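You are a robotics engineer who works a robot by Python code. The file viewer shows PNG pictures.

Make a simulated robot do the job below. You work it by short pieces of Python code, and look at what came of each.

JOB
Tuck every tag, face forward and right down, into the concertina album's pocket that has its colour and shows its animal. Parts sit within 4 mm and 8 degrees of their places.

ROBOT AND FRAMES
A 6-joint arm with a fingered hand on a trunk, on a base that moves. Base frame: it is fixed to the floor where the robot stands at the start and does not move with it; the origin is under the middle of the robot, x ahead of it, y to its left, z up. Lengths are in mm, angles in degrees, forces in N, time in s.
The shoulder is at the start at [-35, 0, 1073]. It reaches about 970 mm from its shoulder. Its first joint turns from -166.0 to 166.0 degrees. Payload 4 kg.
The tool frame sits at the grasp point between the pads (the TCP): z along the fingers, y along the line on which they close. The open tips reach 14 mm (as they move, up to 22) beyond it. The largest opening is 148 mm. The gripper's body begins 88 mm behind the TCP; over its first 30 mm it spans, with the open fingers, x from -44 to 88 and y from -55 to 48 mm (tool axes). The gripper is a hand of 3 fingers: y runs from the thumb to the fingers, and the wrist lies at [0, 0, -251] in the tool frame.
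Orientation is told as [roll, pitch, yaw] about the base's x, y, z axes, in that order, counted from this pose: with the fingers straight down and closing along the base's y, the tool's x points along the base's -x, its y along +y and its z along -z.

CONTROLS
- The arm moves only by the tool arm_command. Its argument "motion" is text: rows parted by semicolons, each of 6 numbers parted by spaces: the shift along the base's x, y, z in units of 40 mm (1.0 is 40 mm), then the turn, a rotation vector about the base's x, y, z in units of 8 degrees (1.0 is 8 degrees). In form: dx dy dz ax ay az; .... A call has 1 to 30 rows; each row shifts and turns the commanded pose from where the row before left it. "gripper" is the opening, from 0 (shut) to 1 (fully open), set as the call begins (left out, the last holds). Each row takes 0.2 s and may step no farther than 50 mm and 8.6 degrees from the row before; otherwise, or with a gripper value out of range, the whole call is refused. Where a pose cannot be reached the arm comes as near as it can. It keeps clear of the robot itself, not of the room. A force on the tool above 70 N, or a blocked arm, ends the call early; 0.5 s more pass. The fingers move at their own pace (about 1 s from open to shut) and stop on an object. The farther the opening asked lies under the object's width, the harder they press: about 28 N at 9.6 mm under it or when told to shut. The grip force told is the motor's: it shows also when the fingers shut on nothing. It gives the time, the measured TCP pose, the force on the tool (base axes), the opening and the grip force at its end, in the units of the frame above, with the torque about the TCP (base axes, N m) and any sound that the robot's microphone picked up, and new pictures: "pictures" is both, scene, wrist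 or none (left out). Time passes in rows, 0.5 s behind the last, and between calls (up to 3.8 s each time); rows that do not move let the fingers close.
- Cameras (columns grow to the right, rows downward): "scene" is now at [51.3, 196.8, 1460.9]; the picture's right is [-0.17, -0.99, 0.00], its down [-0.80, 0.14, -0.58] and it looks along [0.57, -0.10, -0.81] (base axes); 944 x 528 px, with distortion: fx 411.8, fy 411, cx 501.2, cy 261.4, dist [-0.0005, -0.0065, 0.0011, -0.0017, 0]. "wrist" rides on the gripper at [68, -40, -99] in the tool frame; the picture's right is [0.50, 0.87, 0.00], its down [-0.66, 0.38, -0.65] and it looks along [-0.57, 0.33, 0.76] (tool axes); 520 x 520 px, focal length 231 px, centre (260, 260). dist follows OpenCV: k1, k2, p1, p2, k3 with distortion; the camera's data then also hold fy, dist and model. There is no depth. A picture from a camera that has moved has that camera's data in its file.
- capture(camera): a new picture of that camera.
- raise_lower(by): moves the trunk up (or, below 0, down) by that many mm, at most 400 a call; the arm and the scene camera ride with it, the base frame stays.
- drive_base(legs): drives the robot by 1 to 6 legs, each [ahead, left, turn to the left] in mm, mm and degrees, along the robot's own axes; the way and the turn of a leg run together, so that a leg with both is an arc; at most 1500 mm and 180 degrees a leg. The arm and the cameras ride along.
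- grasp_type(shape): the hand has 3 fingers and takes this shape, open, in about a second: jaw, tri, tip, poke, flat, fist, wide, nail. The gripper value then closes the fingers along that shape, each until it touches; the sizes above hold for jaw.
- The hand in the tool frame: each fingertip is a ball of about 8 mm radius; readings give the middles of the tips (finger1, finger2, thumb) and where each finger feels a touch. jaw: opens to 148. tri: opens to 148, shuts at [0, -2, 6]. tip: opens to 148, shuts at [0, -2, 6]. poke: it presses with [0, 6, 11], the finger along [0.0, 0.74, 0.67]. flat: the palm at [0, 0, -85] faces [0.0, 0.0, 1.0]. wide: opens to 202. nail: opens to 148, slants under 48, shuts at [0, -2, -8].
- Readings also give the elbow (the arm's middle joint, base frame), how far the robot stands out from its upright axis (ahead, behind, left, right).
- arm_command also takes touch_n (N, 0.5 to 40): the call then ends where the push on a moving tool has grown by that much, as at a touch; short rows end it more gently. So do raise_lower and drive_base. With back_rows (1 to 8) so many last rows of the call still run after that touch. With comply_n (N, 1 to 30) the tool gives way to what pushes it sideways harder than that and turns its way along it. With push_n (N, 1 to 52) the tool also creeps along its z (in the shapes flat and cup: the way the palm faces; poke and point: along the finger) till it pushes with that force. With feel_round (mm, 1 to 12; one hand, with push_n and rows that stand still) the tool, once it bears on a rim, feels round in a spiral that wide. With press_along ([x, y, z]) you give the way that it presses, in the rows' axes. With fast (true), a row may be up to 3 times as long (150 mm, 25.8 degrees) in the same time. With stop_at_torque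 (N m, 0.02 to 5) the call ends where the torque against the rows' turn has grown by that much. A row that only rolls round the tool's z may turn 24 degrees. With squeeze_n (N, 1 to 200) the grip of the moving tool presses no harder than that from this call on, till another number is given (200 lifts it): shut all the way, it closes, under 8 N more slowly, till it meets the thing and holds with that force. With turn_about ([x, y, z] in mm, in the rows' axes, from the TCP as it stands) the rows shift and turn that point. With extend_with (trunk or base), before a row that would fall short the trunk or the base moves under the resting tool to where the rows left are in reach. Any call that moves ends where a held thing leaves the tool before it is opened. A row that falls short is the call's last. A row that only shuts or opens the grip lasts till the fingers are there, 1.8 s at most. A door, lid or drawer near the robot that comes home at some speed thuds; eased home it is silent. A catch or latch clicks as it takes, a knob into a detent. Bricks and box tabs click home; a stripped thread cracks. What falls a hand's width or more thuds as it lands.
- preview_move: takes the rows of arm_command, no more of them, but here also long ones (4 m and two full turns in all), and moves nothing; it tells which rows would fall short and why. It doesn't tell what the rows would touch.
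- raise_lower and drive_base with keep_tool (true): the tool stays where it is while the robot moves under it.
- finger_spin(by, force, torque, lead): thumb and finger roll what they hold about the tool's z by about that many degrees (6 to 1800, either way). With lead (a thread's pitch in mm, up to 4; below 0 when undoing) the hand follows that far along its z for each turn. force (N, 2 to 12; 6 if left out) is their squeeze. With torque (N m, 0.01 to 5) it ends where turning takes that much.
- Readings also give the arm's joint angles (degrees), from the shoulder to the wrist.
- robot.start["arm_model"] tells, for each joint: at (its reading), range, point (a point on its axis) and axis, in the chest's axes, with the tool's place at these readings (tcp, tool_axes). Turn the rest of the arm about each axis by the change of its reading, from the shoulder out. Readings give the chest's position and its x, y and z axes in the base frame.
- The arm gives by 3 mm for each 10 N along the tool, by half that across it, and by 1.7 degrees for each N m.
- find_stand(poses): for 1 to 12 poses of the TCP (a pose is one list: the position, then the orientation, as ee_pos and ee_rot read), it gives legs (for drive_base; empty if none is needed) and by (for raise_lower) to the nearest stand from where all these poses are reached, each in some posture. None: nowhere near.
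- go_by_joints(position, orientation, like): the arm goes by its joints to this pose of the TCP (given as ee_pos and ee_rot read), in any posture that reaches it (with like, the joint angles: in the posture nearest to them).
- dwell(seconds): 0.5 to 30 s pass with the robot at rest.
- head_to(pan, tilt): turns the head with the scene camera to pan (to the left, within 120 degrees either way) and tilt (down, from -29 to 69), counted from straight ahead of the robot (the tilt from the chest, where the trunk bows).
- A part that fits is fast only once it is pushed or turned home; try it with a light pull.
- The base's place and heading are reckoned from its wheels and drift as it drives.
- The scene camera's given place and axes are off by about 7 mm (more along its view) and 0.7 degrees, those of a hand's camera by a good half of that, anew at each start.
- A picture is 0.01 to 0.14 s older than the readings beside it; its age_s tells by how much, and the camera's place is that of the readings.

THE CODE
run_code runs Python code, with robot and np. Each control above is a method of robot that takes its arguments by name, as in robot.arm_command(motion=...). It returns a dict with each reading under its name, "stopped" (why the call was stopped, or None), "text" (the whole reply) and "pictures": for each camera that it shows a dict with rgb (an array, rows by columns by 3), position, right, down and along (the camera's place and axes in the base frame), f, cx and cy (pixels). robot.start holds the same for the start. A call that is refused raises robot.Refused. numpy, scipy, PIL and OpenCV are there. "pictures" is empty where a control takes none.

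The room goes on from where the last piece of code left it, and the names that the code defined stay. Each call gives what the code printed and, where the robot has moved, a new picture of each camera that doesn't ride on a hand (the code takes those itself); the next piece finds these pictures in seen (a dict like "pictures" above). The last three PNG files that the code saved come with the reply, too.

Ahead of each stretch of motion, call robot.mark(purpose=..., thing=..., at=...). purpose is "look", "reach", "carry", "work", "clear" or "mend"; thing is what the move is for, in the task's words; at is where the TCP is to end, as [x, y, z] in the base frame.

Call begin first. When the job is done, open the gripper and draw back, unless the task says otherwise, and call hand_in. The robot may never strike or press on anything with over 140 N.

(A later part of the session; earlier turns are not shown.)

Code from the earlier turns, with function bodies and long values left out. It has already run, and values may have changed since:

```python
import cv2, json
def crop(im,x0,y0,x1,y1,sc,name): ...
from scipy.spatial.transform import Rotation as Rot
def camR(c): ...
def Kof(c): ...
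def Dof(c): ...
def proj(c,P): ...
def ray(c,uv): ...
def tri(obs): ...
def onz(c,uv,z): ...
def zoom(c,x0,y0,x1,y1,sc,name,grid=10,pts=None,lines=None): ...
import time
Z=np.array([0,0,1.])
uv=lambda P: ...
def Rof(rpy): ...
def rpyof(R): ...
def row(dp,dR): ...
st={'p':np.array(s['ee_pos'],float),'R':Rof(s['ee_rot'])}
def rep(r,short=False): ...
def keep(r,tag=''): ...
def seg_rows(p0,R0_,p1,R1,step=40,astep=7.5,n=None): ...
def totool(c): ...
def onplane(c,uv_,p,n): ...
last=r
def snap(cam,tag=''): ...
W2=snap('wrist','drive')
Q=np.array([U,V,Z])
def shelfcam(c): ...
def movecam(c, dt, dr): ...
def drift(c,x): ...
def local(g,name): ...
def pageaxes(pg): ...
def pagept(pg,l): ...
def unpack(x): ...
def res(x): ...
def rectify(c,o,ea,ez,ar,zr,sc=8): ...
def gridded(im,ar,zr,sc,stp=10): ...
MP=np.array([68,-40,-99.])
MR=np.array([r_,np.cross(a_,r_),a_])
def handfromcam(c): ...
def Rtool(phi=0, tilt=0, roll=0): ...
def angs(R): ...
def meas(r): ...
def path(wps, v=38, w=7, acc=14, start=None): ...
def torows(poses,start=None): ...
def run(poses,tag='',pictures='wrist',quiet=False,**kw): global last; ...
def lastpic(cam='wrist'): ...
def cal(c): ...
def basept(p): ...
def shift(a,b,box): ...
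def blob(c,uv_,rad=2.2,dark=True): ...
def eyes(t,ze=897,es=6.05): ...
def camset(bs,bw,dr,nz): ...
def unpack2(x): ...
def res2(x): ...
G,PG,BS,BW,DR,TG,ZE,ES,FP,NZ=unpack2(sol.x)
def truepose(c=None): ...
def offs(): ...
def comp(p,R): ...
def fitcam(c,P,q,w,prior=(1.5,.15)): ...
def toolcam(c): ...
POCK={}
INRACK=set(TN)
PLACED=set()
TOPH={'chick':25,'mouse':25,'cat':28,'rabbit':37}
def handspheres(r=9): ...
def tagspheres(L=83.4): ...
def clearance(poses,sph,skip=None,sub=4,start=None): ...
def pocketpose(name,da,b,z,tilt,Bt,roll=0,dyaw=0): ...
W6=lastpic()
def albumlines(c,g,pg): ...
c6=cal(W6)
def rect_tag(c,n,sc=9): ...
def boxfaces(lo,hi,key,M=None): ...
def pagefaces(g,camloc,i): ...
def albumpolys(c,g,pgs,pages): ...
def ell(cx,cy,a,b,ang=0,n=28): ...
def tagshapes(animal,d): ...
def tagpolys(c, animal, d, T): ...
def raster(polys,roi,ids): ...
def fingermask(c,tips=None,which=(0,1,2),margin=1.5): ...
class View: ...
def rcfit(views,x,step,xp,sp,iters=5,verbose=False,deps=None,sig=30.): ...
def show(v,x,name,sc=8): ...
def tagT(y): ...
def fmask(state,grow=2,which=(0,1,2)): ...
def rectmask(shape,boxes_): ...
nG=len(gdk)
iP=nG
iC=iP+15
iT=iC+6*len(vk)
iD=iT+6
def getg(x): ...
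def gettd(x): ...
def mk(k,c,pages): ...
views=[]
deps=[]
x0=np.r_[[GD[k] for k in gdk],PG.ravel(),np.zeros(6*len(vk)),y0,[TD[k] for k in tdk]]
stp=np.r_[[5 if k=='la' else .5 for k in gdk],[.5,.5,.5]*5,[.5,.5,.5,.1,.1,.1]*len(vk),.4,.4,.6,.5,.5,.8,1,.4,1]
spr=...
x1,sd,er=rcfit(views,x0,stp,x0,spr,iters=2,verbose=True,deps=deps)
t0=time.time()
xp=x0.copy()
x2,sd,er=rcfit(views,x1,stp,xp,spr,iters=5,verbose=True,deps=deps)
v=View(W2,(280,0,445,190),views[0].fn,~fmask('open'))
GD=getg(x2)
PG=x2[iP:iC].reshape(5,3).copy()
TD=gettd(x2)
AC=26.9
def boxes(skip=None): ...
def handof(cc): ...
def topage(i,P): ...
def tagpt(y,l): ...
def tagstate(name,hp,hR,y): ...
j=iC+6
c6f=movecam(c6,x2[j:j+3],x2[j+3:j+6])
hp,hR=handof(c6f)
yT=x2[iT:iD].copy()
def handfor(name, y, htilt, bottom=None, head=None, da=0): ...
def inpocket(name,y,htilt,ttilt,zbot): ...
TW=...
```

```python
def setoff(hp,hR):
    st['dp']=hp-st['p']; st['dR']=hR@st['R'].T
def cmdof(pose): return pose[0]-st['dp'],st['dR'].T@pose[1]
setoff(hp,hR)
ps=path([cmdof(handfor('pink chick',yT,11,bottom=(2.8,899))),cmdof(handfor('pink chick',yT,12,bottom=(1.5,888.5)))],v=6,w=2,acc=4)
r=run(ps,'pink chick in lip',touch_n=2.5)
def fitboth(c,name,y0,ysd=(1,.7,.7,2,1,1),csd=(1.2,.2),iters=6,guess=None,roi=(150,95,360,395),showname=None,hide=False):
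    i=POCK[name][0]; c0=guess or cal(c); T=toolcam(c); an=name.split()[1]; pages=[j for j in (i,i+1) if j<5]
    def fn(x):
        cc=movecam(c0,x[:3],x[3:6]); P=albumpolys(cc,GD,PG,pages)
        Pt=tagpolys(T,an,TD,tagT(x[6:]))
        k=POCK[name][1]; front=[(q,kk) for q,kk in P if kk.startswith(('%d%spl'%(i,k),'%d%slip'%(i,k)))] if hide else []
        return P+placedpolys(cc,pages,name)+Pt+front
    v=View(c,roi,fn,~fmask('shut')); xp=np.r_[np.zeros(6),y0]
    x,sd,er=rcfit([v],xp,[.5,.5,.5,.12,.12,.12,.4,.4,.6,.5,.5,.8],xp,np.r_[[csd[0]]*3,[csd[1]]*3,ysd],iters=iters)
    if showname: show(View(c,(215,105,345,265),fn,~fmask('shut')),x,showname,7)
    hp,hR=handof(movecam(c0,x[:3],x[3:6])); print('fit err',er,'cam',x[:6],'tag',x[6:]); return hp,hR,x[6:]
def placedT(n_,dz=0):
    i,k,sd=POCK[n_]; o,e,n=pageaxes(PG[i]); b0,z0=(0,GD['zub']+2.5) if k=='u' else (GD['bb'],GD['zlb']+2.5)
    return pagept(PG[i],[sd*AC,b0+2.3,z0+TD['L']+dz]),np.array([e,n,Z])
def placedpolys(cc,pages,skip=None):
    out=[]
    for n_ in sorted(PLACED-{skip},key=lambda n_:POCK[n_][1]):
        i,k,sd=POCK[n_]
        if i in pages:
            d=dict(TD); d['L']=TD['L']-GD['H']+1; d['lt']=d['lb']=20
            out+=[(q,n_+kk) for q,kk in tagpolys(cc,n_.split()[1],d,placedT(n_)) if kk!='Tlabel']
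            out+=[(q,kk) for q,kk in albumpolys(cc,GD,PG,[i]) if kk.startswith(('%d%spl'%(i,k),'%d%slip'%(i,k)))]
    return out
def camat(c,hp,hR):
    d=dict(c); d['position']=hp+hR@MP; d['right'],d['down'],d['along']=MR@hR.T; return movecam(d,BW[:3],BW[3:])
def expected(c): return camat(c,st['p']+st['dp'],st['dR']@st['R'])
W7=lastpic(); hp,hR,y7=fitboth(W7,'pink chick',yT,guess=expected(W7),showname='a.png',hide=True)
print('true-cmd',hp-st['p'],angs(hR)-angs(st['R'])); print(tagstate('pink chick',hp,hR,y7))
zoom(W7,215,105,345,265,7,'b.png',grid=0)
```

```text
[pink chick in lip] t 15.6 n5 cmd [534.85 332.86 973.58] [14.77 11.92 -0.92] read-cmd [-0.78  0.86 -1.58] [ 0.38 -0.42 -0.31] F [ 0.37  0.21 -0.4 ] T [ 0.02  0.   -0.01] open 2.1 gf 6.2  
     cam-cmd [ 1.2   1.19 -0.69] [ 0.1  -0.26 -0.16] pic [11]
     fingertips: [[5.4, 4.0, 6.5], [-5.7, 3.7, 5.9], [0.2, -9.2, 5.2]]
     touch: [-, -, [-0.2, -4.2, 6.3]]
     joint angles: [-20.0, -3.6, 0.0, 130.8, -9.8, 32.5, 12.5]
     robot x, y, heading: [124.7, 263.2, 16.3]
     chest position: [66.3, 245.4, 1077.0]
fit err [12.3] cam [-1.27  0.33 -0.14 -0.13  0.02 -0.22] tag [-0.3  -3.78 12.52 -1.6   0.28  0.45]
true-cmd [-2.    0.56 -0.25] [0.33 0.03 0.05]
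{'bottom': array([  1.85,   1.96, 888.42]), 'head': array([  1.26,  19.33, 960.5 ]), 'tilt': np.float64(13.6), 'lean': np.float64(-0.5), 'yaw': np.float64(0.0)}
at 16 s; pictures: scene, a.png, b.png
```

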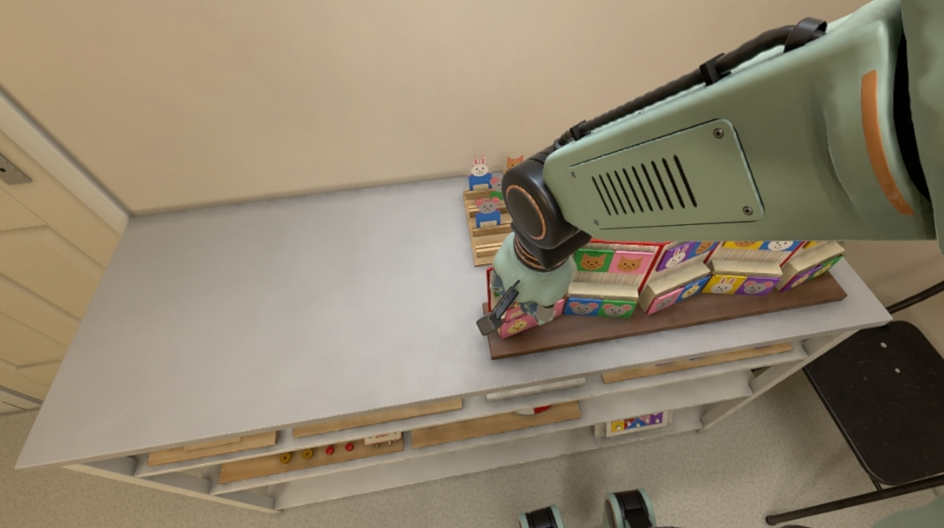

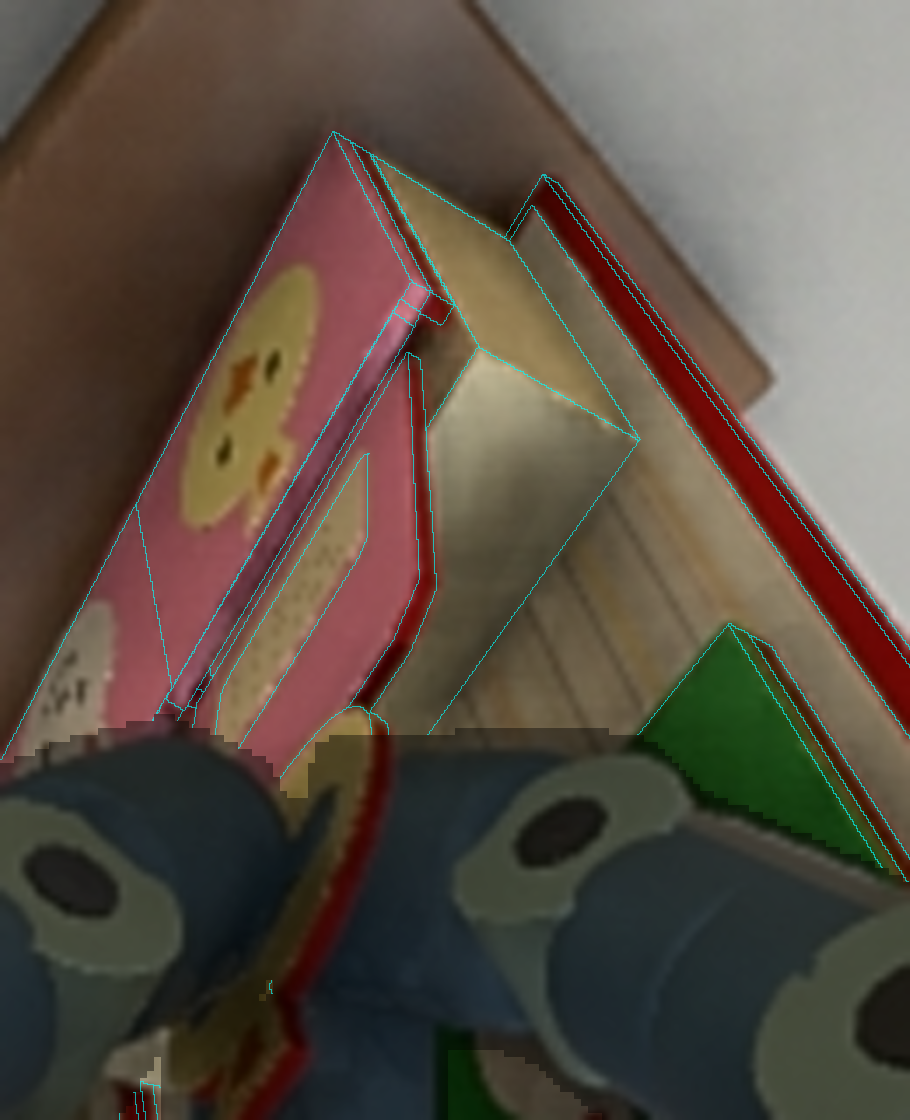

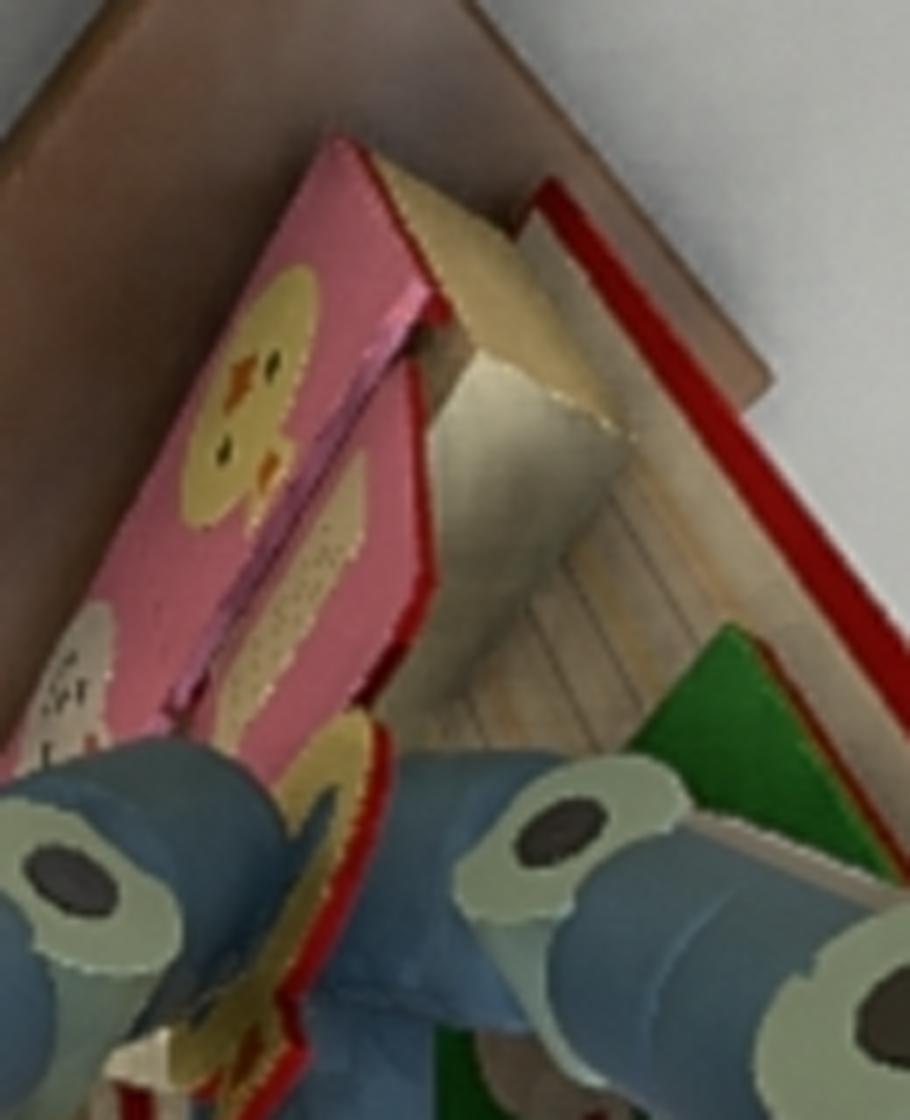

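```python
setoff(hp,hR); yT=(yT+y7)/2; yT[0],yT[4]=y7[0],y7[4]
ps=[cmdof(handfor('pink chick',y7,12.3,bottom=(1.4,888))),cmdof(handfor('pink chick',y7,12.5,bottom=(0.9,886))),cmdof(inpocket('pink chick',y7,13,12,882.5))]
r=run(ps,'pink chick in slot',touch_n=2.0)
W8=lastpic(); hp,hR,y8=fitboth(W8,'pink chick',y7+[0,0,0,2.5,0,0],guess=expected(W8),showname='a.png',hide=True)
print('true-cmd',hp-st['p'],angs(hR)-angs(st['R'])); print(tagstate('pink chick',hp,hR,y8))
zoom(W8,215,105,345,265,7,'b.png',grid=0)
```

```text
[pink chick in slot] t 16.6 n3 cmd [537.35 334.69 968.11] [14.68 12.97 -0.44] read-cmd [-0.9   1.15  0.19] [0.19 0.03 0.13] F [-0.16  0.15  0.5 ] T [ 0.01 -0.02 -0.03] open 2.1 gf 5.6  
     cam-cmd [ 0.12  0.73 -1.16] [0.08 0.04 0.18] pic [12]
     fingertips: [[5.4, 4.0, 6.5], [-5.7, 3.7, 5.9], [0.2, -9.2, 5.2]]
     touch: [-, -, [-0.4, -4.7, 6.3]]
     joint angles: [-19.4, -3.3, 0.0, 131.8, -9.0, 29.6, 11.4]
     robot x, y, heading: [124.7, 263.2, 16.3]
     chest position: [66.3, 245.4, 1077.0]
fit err [12.3] cam [-0.64  1.27  0.82  0.11  0.22  0.28] tag [-0.39 -3.72 12.74  1.29  0.64  0.46]
true-cmd [-1.19 -0.47 -0.05] [0.26 0.28 0.34]
{'bottom': array([  0.43,   0.16, 882.44]), 'head': array([  1.24,  15.52, 954.98]), 'tilt': np.float64(12.0), 'lean': np.float64(0.6), 'yaw': np.float64(-0.1)}
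at 17 s; pictures: scene, a.png, b.png
```

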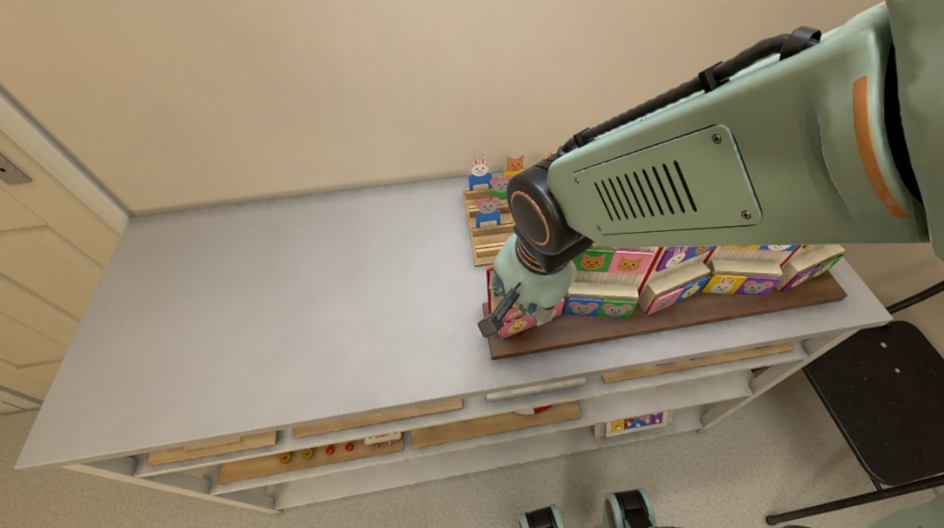

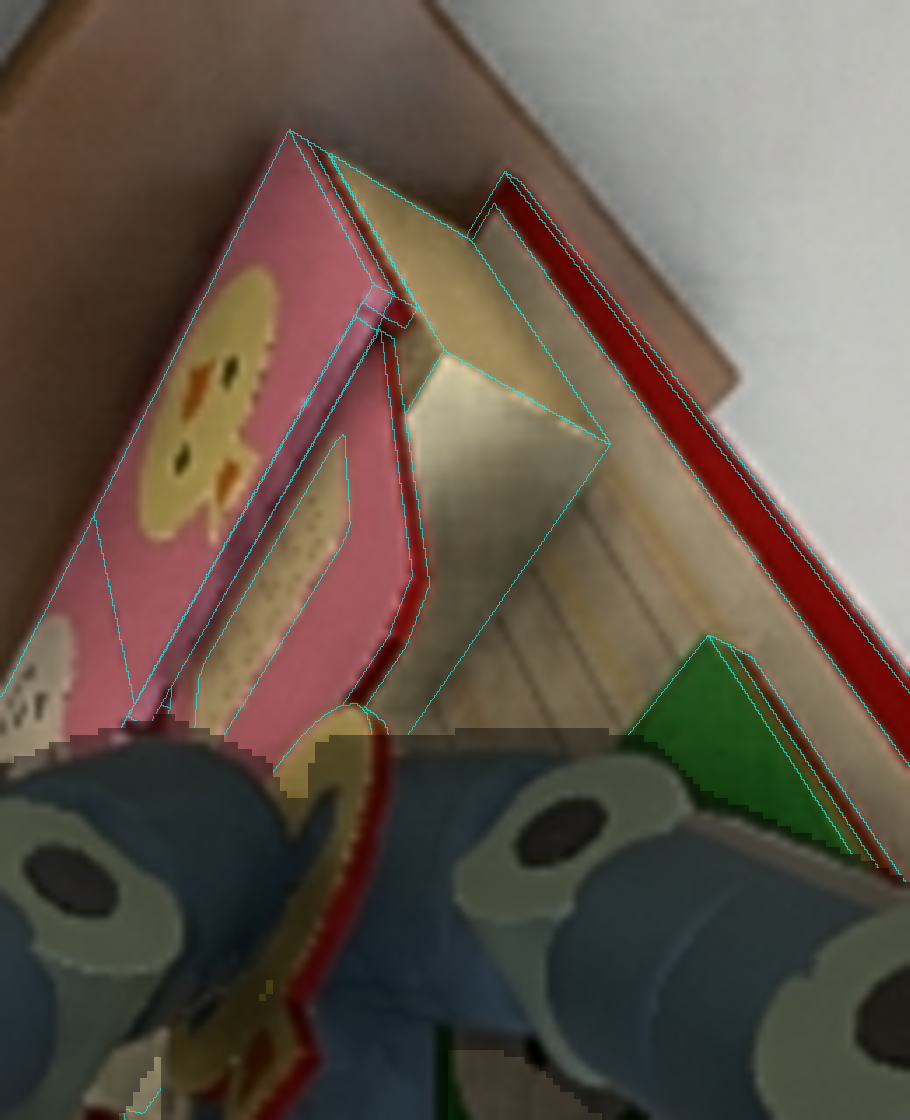

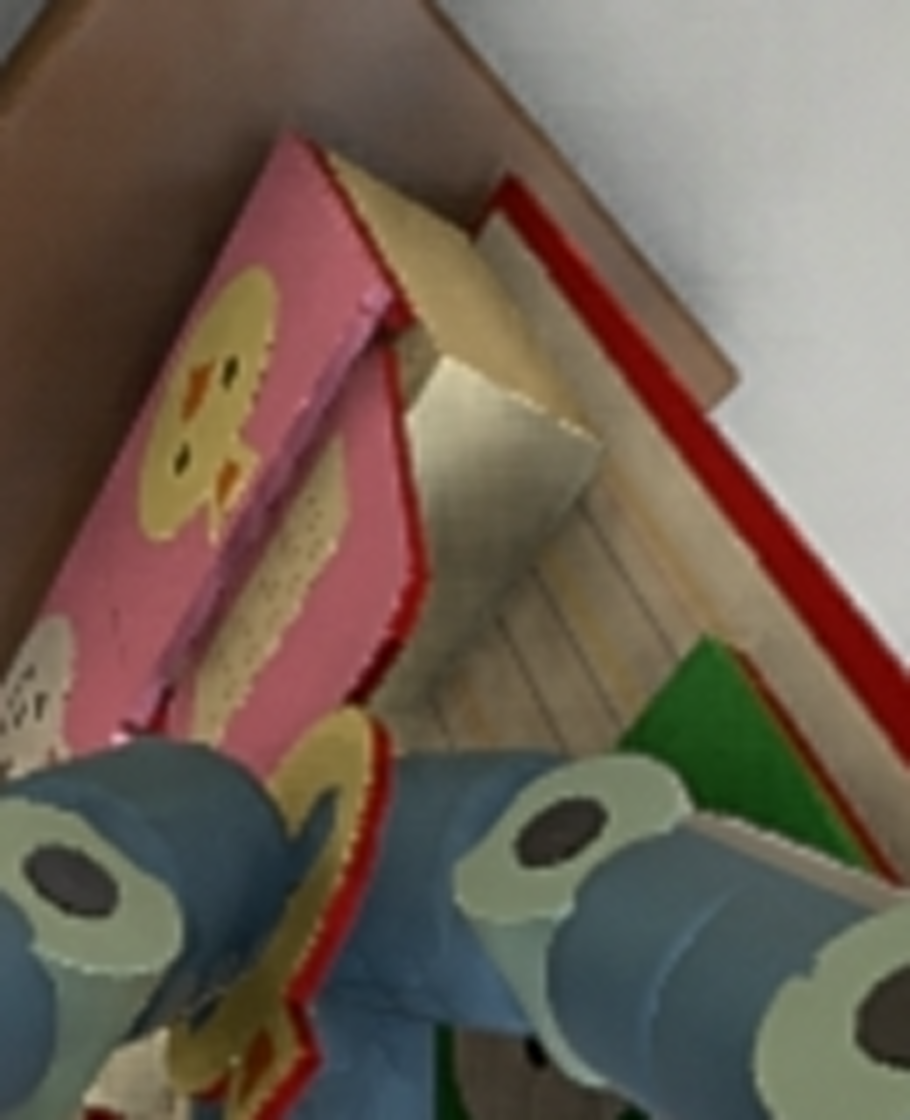

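```python
setoff(hp,hR)
TW=[inpocket('pink chick',y8,14.5,9,878),inpocket('pink chick',y8,17,6.3,873)]
print(clearance(TW,handspheres(8),'pink chick',start=(hp,hR)),clearance(TW[-1:],handspheres(14),'pink chick',start=TW[-1]))
ps=path([cmdof(q) for q in TW],v=5,w=2,acc=4)
r=run(ps,'pink chick deeper',touch_n=3.0)
W9=lastpic(); hp,hR,y9=fitboth(W9,'pink chick',y8+[0,0,0,9.3,0,0],ysd=(1,1.5,1.5,2,1,1),guess=expected(W9),showname='a.png',hide=True)
print('true-cmd',hp-st['p'],angs(hR)-angs(st['R'])); print(tagstate('pink chick',hp,hR,y9))
zoom(W9,200,105,400,345,5,'b.png',grid=0)
```

```text
[(7.9, 'uplip0'), (6.1, 'uplip0')] [(3.1, 'uplip0')]
[pink chick deeper] t 18.0 n4 cmd [542.54 337.47 959.79] [14.79 16.71 -1.13] read-cmd [-1.53  0.5   0.01] [ 0.19 -1.22  0.09] F [ 0.14 -0.25  0.1 ] T [-0.03 -0.    0.01] open 2.5 gf 6.6 STOP stopped in row 4: the force on the tool changed by as much as was asked; the commanded pose now lies on the row's line, as far along as the tool got
     cam-cmd [-2.89  1.65  1.09] [ 0.15 -1.23 -0.  ] pic [13]
     fingertips: [[5.7, 5.1, 5.3], [-6.5, 4.4, 5.9], [0.2, -9.2, 5.2]]
     touch: [-, -, [0.2, -3.7, 6.2]]
     joint angles: [-20.6, -2.9, 0.0, 133.4, -13.6, 25.7, 16.6]
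     robot x, y, heading: [124.7, 263.2, 16.3]
     chest position: [66.3, 245.4, 1077.0]
     stopped in row 4: the force on the tool changed by as much as was asked; the commanded pose now lies on the row's line, as far along as the tool got
fit err [17.3] cam [ 1.17  0.18 -1.79  0.05 -0.57 -0.28] tag [ 0.21 -3.42 11.03 13.44  4.41  0.72]
true-cmd [-2.42  0.18  1.13] [ 0.06 -0.27  0.12]
{'bottom': array([ -6.05,   6.38, 875.51]), 'head': array([ -1.53,  10.26, 949.41]), 'tilt': np.float64(3.0), 'lean': np.float64(3.5), 'yaw': np.float64(-0.1)}
at 18 s; pictures: scene, a.png, b.png
```

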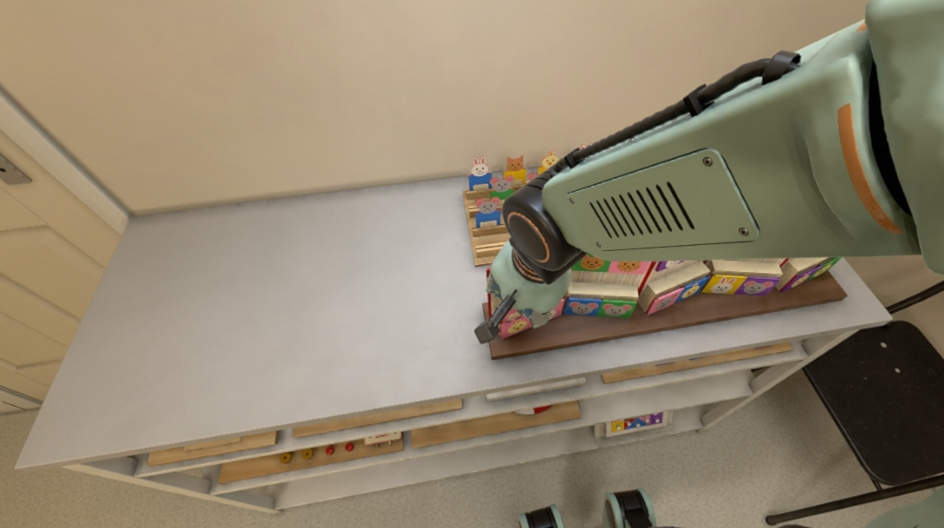

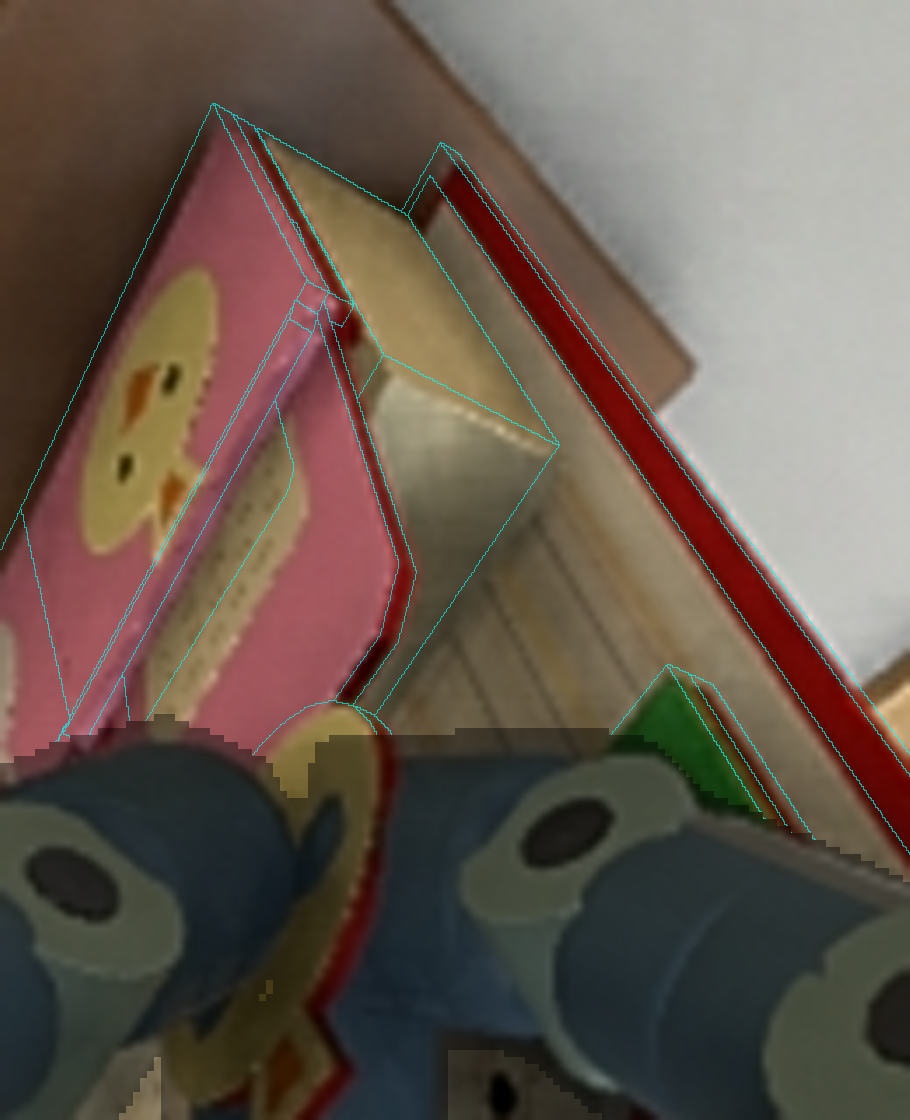

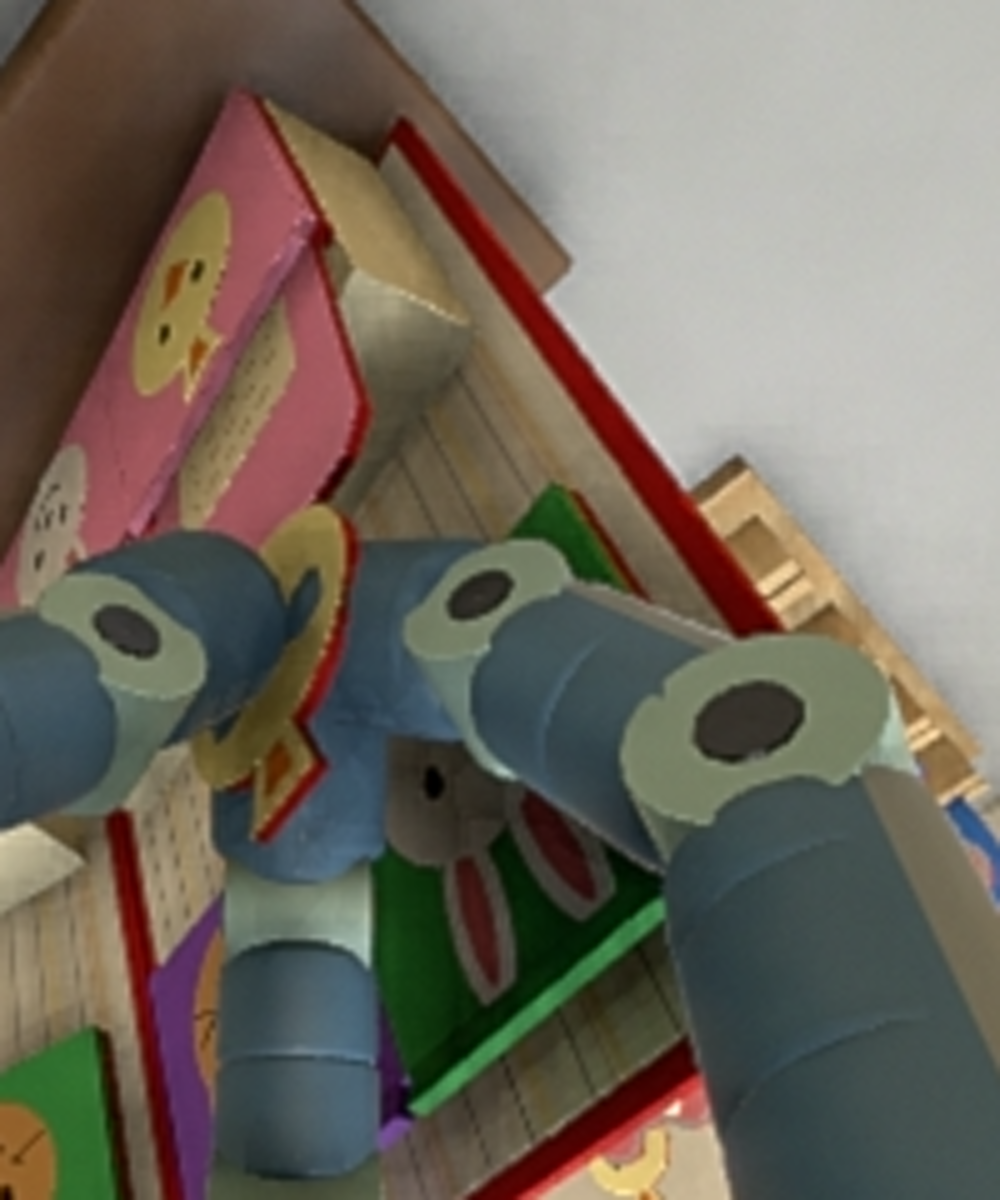

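```python
hp,hR,y9=fitboth(W9,'pink chick',y8+[0,0,0,7,0,0],ysd=(1,1.5,1.5,2,1,1),showname='a.png',hide=True,iters=8)
print('true-cmd',hp-st['p'],angs(hR)-angs(st['R'])); print(tagstate('pink chick',hp,hR,y9))
print(clearance([(hp,hR)],handspheres(8),'pink chick',start=(hp,hR)),clearance([(hp,hR)],handspheres(14),'pink chick',start=(hp,hR)))
print(robot.preview_move(motion='0 0 0 0 0 0')['text'], Q.T@hp+Q.T@hR@np.array(last['fingertips']).mean(0))
```

```text
fit err [12.1] cam [-1.4   0.9  -0.32  0.03  0.26  0.14] tag [-0.29 -3.44 12.16  7.58  0.6   0.17]
true-cmd [-3.37  0.73  1.73] [ 0.22 -1.    0.15]
{'bottom': array([ -1.4 ,   0.43, 875.6 ]), 'head': array([ -1.78,  10.91, 949.  ]), 'tilt': np.float64(8.1), 'lean': np.float64(-0.3), 'yaw': np.float64(-0.2)}
[(7.3, 'uplip0')] [(4.3, 'uplip0')]
every row is in reach
fingertips at the last pose, as now bent (base frame): [[428.0, 483.0, 957.0], [435.0, 473.0, 957.0], [420.0, 471.0, 953.0]] [426.57 474.27 956.29]
at 18 s; pictures: scene, a.png
```

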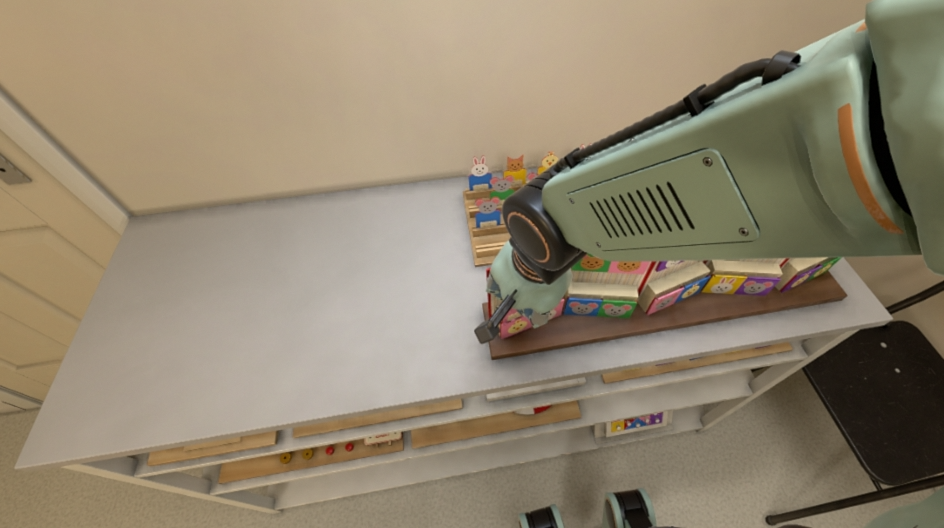

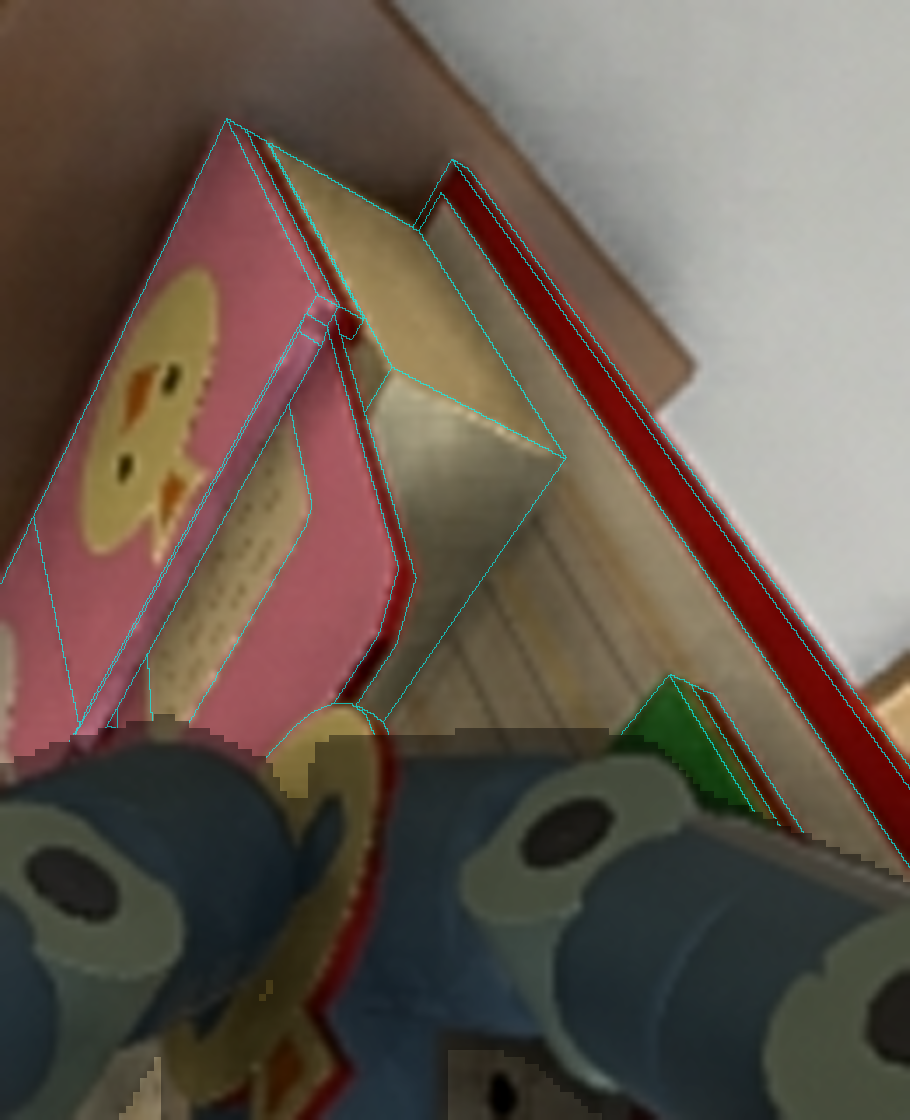

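```python
def resync(hp,hR):
    # after a stop the commanded pose is where the tool got; keep the last known offset
    st['p']=hp-st['dp']; st['R']=st['dR'].T@hR
resync(hp,hR)
robot.mark(purpose='clear',thing='pink chick tag',at=basept(hp))
r=run([(st['p'],st['R'])],'let go pink chick',gripper=0.1,pictures='both')
W10=lastpic(); zoom(W10,180,90,400,330,5.5,'a.png',grid=0); zoom(lastpic('scene'),460,250,600,360,8,'b.png',grid=0)
```

```text
[let go pink chick] t 19.1 n1 cmd [540.36 338.67 961.57] [14.76 15.43 -1.32] read-cmd [ 0.03 -0.72 -1.57] [ 0.41  0.47 -0.03] F [ 0.41  0.71 -0.1 ] T [0.02 0.02 0.01] open 16.2 gf 0.1  
     cam-cmd [ 0.23  0.22 -1.57] [0.16 0.51 0.02] pic [15]
     mean force: [0.32, 0.07, 0.53]
     fingertips: [[13.2, 7.3, 5.5], [-13.9, 7.4, 5.6], [-0.2, -15.5, 6.0]]
     joint angles: [-20.7, -3.1, 0.0, 133.9, -14.6, 25.1, 17.6]
     robot x, y, heading: [124.7, 263.2, 16.3]
     chest position: [66.4, 245.5, 1077.0]
at 19 s; pictures: scene, a.png, b.png
```

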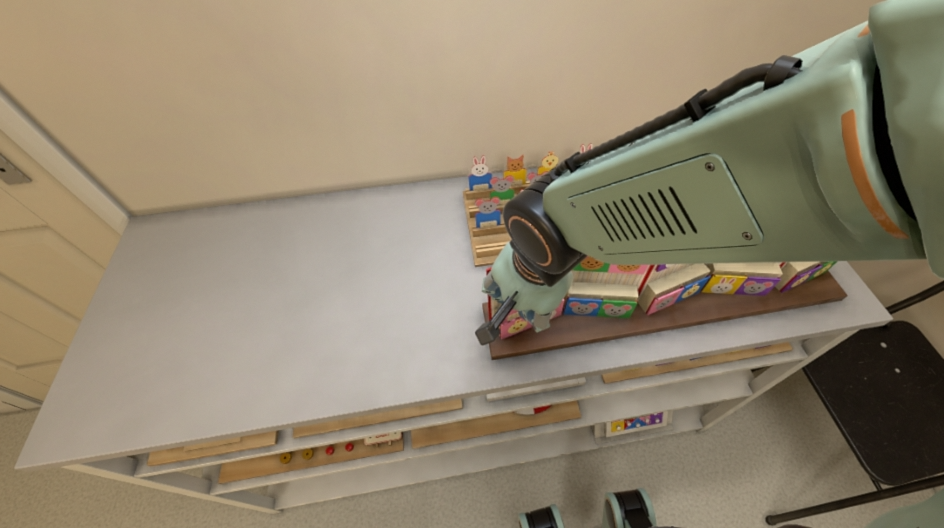

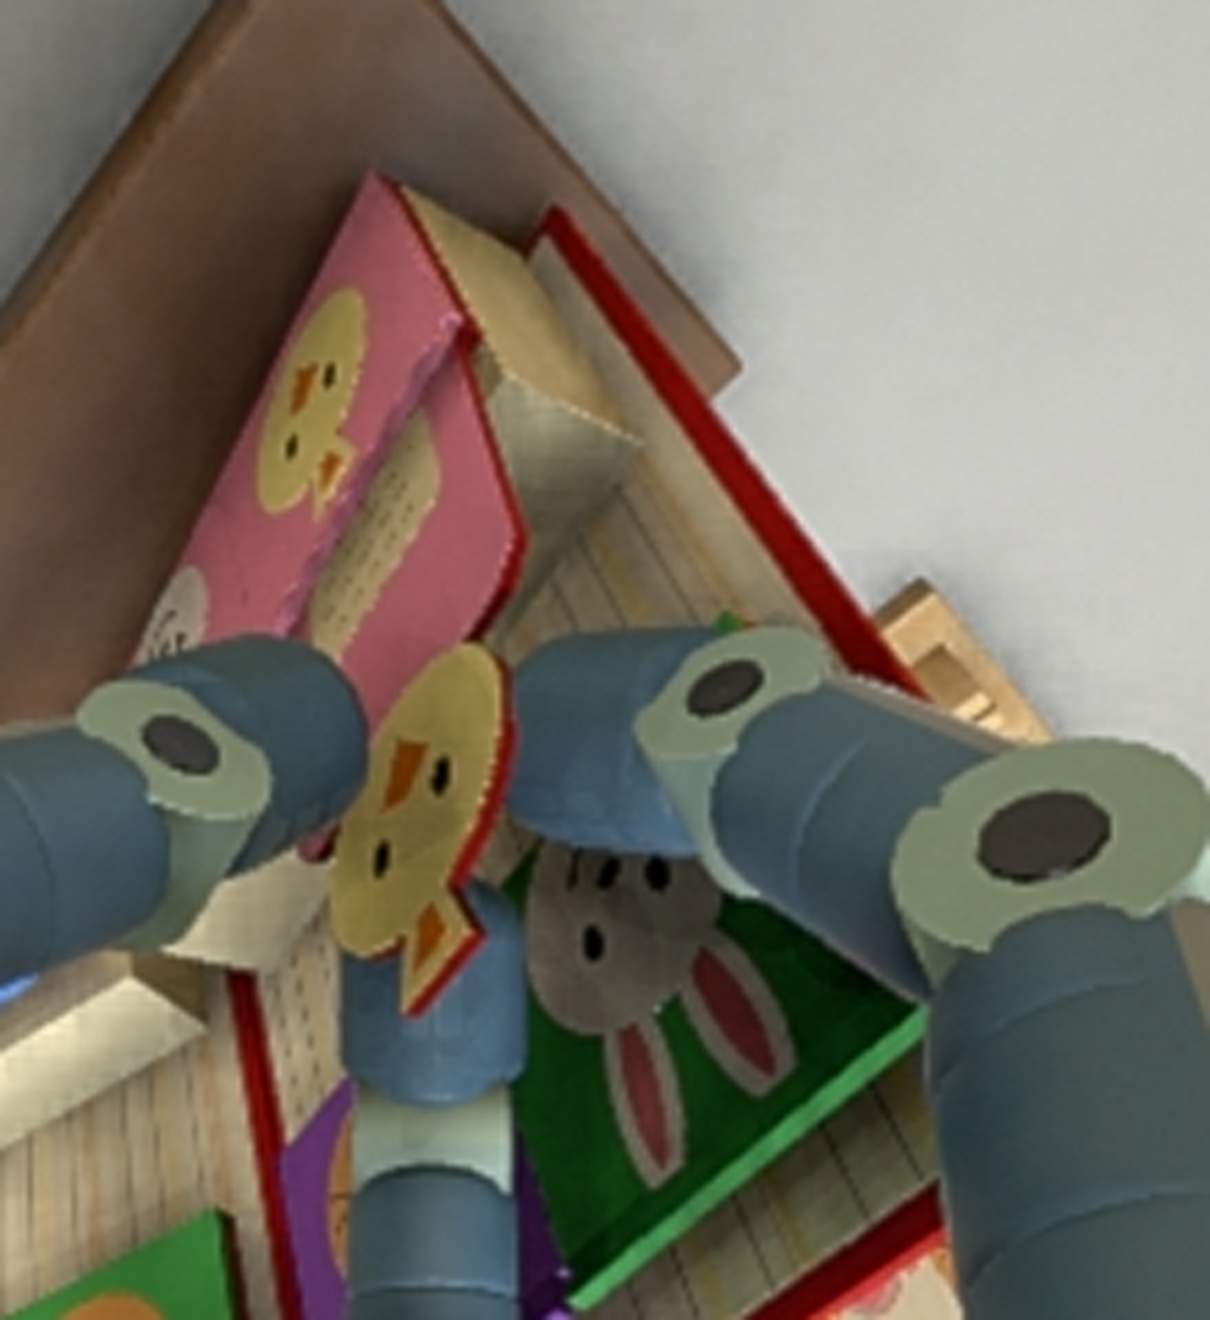

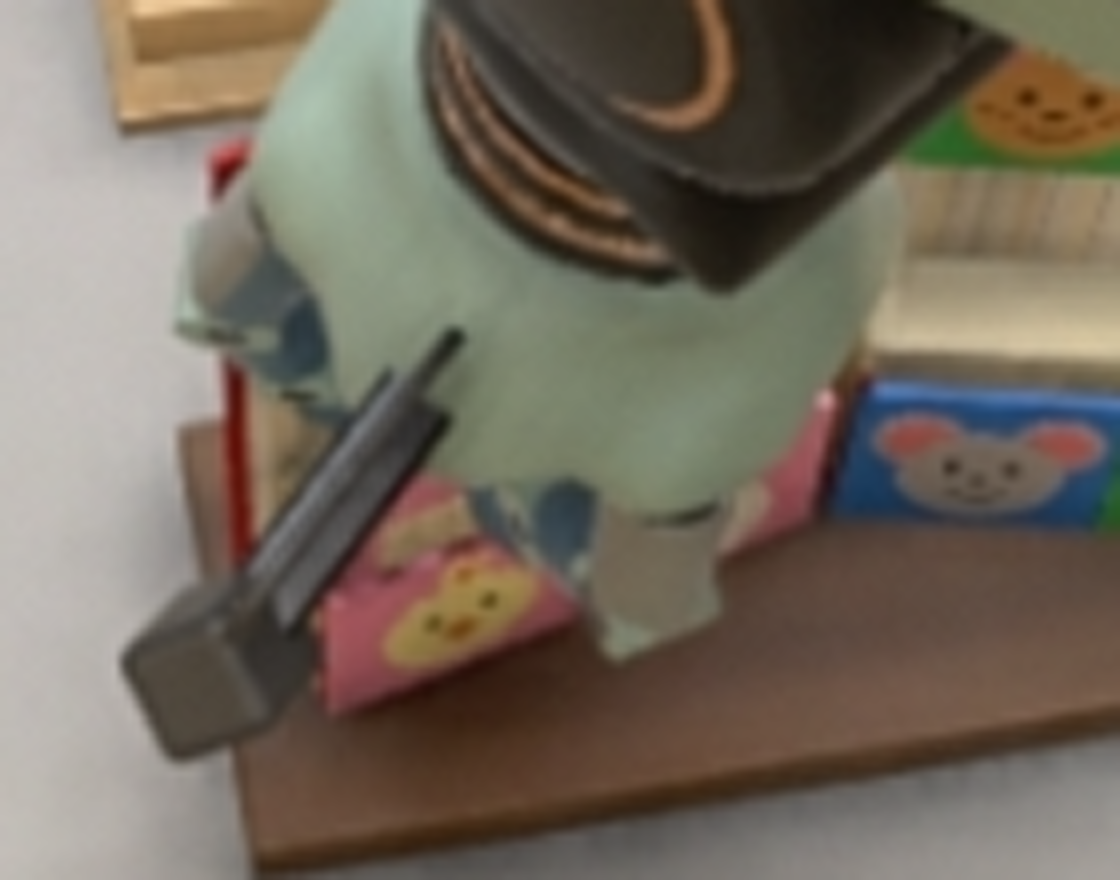

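```python
def fitfree(c,name,z0,tilt0,mask,roi=(150,80,400,395),iters=8,showname=None,sroi=(200,95,345,285),guess=None,da=0):
    i,k,sd_=POCK[name]; c0=guess or cal(c); an=name.split()[1]; pages=[j for j in (i,i+1) if j<5]; o,e,n=pageaxes(PG[i]); b0=GD['bb'] if k=='l' else 0
    def TT(y):
        A=Rot.from_rotvec(y[3:6],degrees=True).as_matrix().T@np.array([e,n,Z]); A=(Rot.from_rotvec([-y[3],y[4],y[5]],degrees=True).as_matrix().T)@np.array([e,n,Z])
        return pagept(PG[i],[sd_*AC+y[0],b0+y[1],y[2]])+np.array([0,TD['t']/2,TD['L']])@A,A
    def fn(x):
        cc=movecam(c0,x[:3],x[3:6]); P=albumpolys(cc,GD,PG,pages)
        return P+placedpolys(cc,pages,name)+tagpolys(cc,an,TD,TT(x[6:]))+[(q,kk) for q,kk in P if kk.startswith(('%d%spl'%(i,k),'%d%slip'%(i,k)))]
    xp=np.r_[np.zeros(6),da,1,z0,tilt0,0,0]
    x,sd,er=rcfit([View(c,roi,fn,mask)],xp,[.5,.5,.5,.12,.12,.12,.4,.4,.6,.5,.5,.8],xp,[1.2]*3+[.2]*3+[1.5,1,4,2,1.5,.7],iters=iters)
    if showname: show(View(c,sroi,fn,mask),x,showname,7)
    print('fit err',er,'cam',x[:6],'bottom a,b,z, tilt, lean, yaw',x[6:]); return handof(movecam(c0,x[:3],x[3:6])),x[6:]
m10=~(fmask('open')|fmask('shut')); mm=np.zeros((520,520),np.uint8); cv2.fillPoly(mm,[np.array([(250,205),(272,205),(272,250),(258,250),(240,262),(240,243),(249,228)])],1); m10|=mm>0
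(hp,hR),yb=fitfree(W10,'pink chick',873.5,6.5,m10,showname='a.png',da=-1.2)
print('true-cmd',hp-st['p'],angs(hR)-angs(st['R']),angs(hR),topage(0,hp)-[-AC,22,0])
```

```text
fit err [13.4] cam [-2.76  1.03 -1.29  0.05  0.37  0.04] bottom a,b,z, tilt, lean, yaw [  0.31  -0.35 875.32   8.73  -0.89  -1.33]
true-cmd [-1.64 -1.14 -0.52] [0.39 0.74 0.15] [15.15 16.16 -1.17] [ -1.74  12.25 961.05]
at 19 s; pictures: a.png
```

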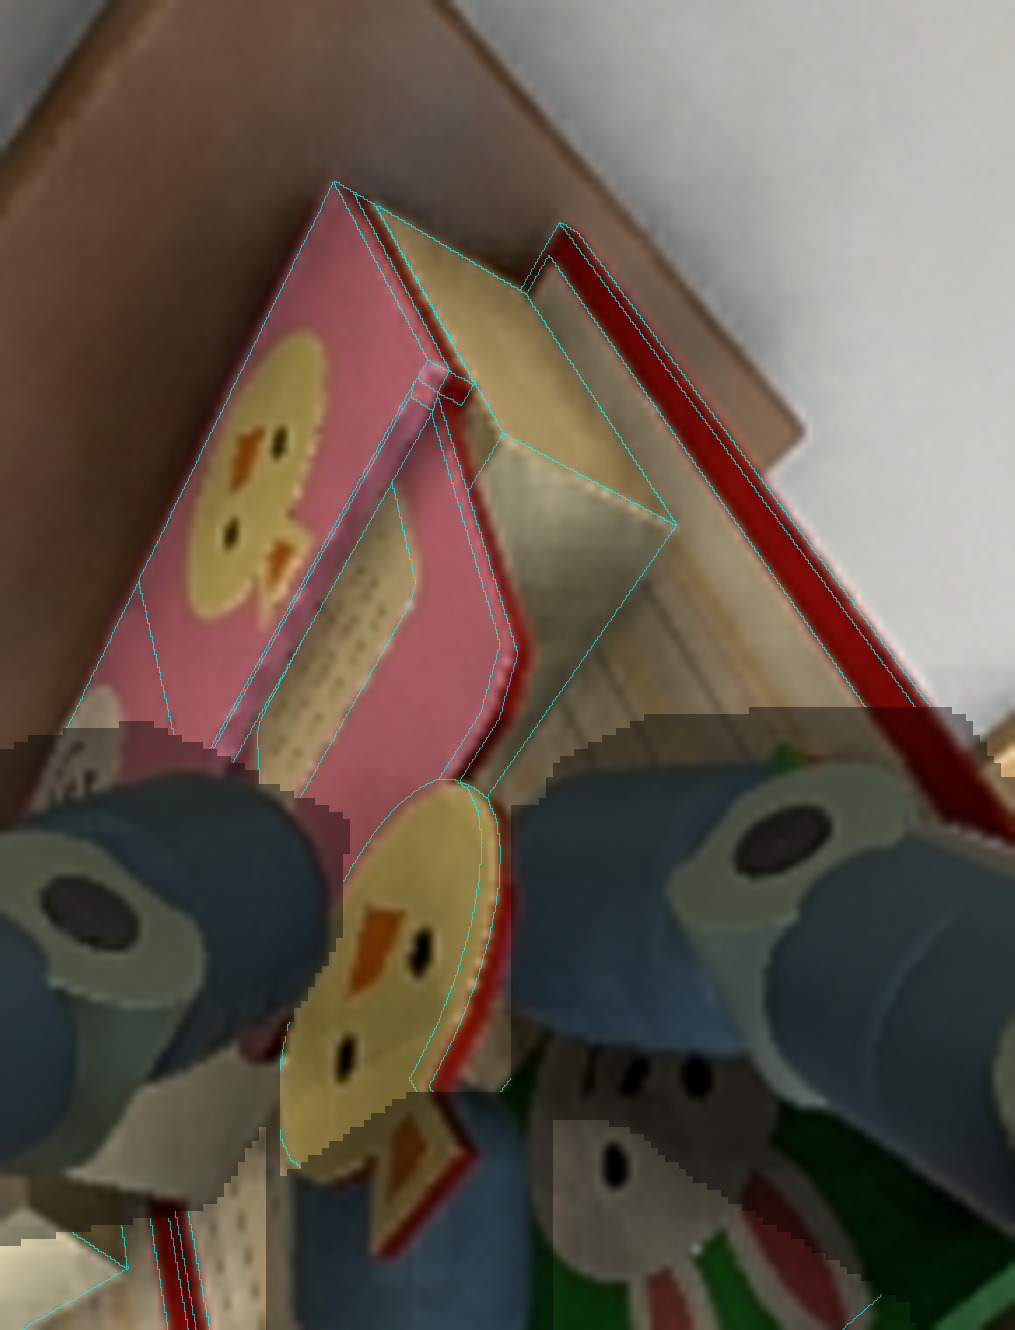

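```python
setoff(hp,hR)
TW=[(hp+[0,0,15],hR),(hp+[-1,0,42],hR)]
print(clearance(TW,handspheres(21),'pink chick',start=(hp,hR)))
robot.mark(purpose='clear',thing='pink chick tag',at=basept(TW[-1][0]))
r=run(path([cmdof(q) for q in TW],v=20,acc=10),'up from pink chick',gripper=0.13,pictures='both')
W11=lastpic(); zoom(W11,180,70,400,310,5.5,'a.png',grid=0); zoom(lastpic('scene'),460,250,600,360,8,'b.png',grid=0)
```

```text
[(2.3, 'uplip0'), (4.7, 'uplip0')]
[up from pink chick] t 20.3 n4 cmd [ 539.36  338.67 1003.57] [14.76 15.43 -1.32] read-cmd [ 0.37 -0.85  0.73] [ 0.41  0.47 -0.03] F [-0.14  0.25  0.  ] T [-0.03  0.01 -0.02] open 20.0 gf 0.0  
     cam-cmd [ 0.93  0.19 -1.37] [0.2  0.52 0.03] pic [17]
     fingertips: [[15.8, 8.8, 6.2], [-15.9, 8.8, 6.0], [0.2, -16.3, 5.9]]
     joint angles: [-21.2, -7.9, 0.0, 130.6, -11.7, 33.0, 14.7]
     robot x, y, heading: [124.7, 263.2, 16.3]
     chest position: [66.3, 245.4, 1077.0]
at 20 s; pictures: scene, a.png, b.png
```

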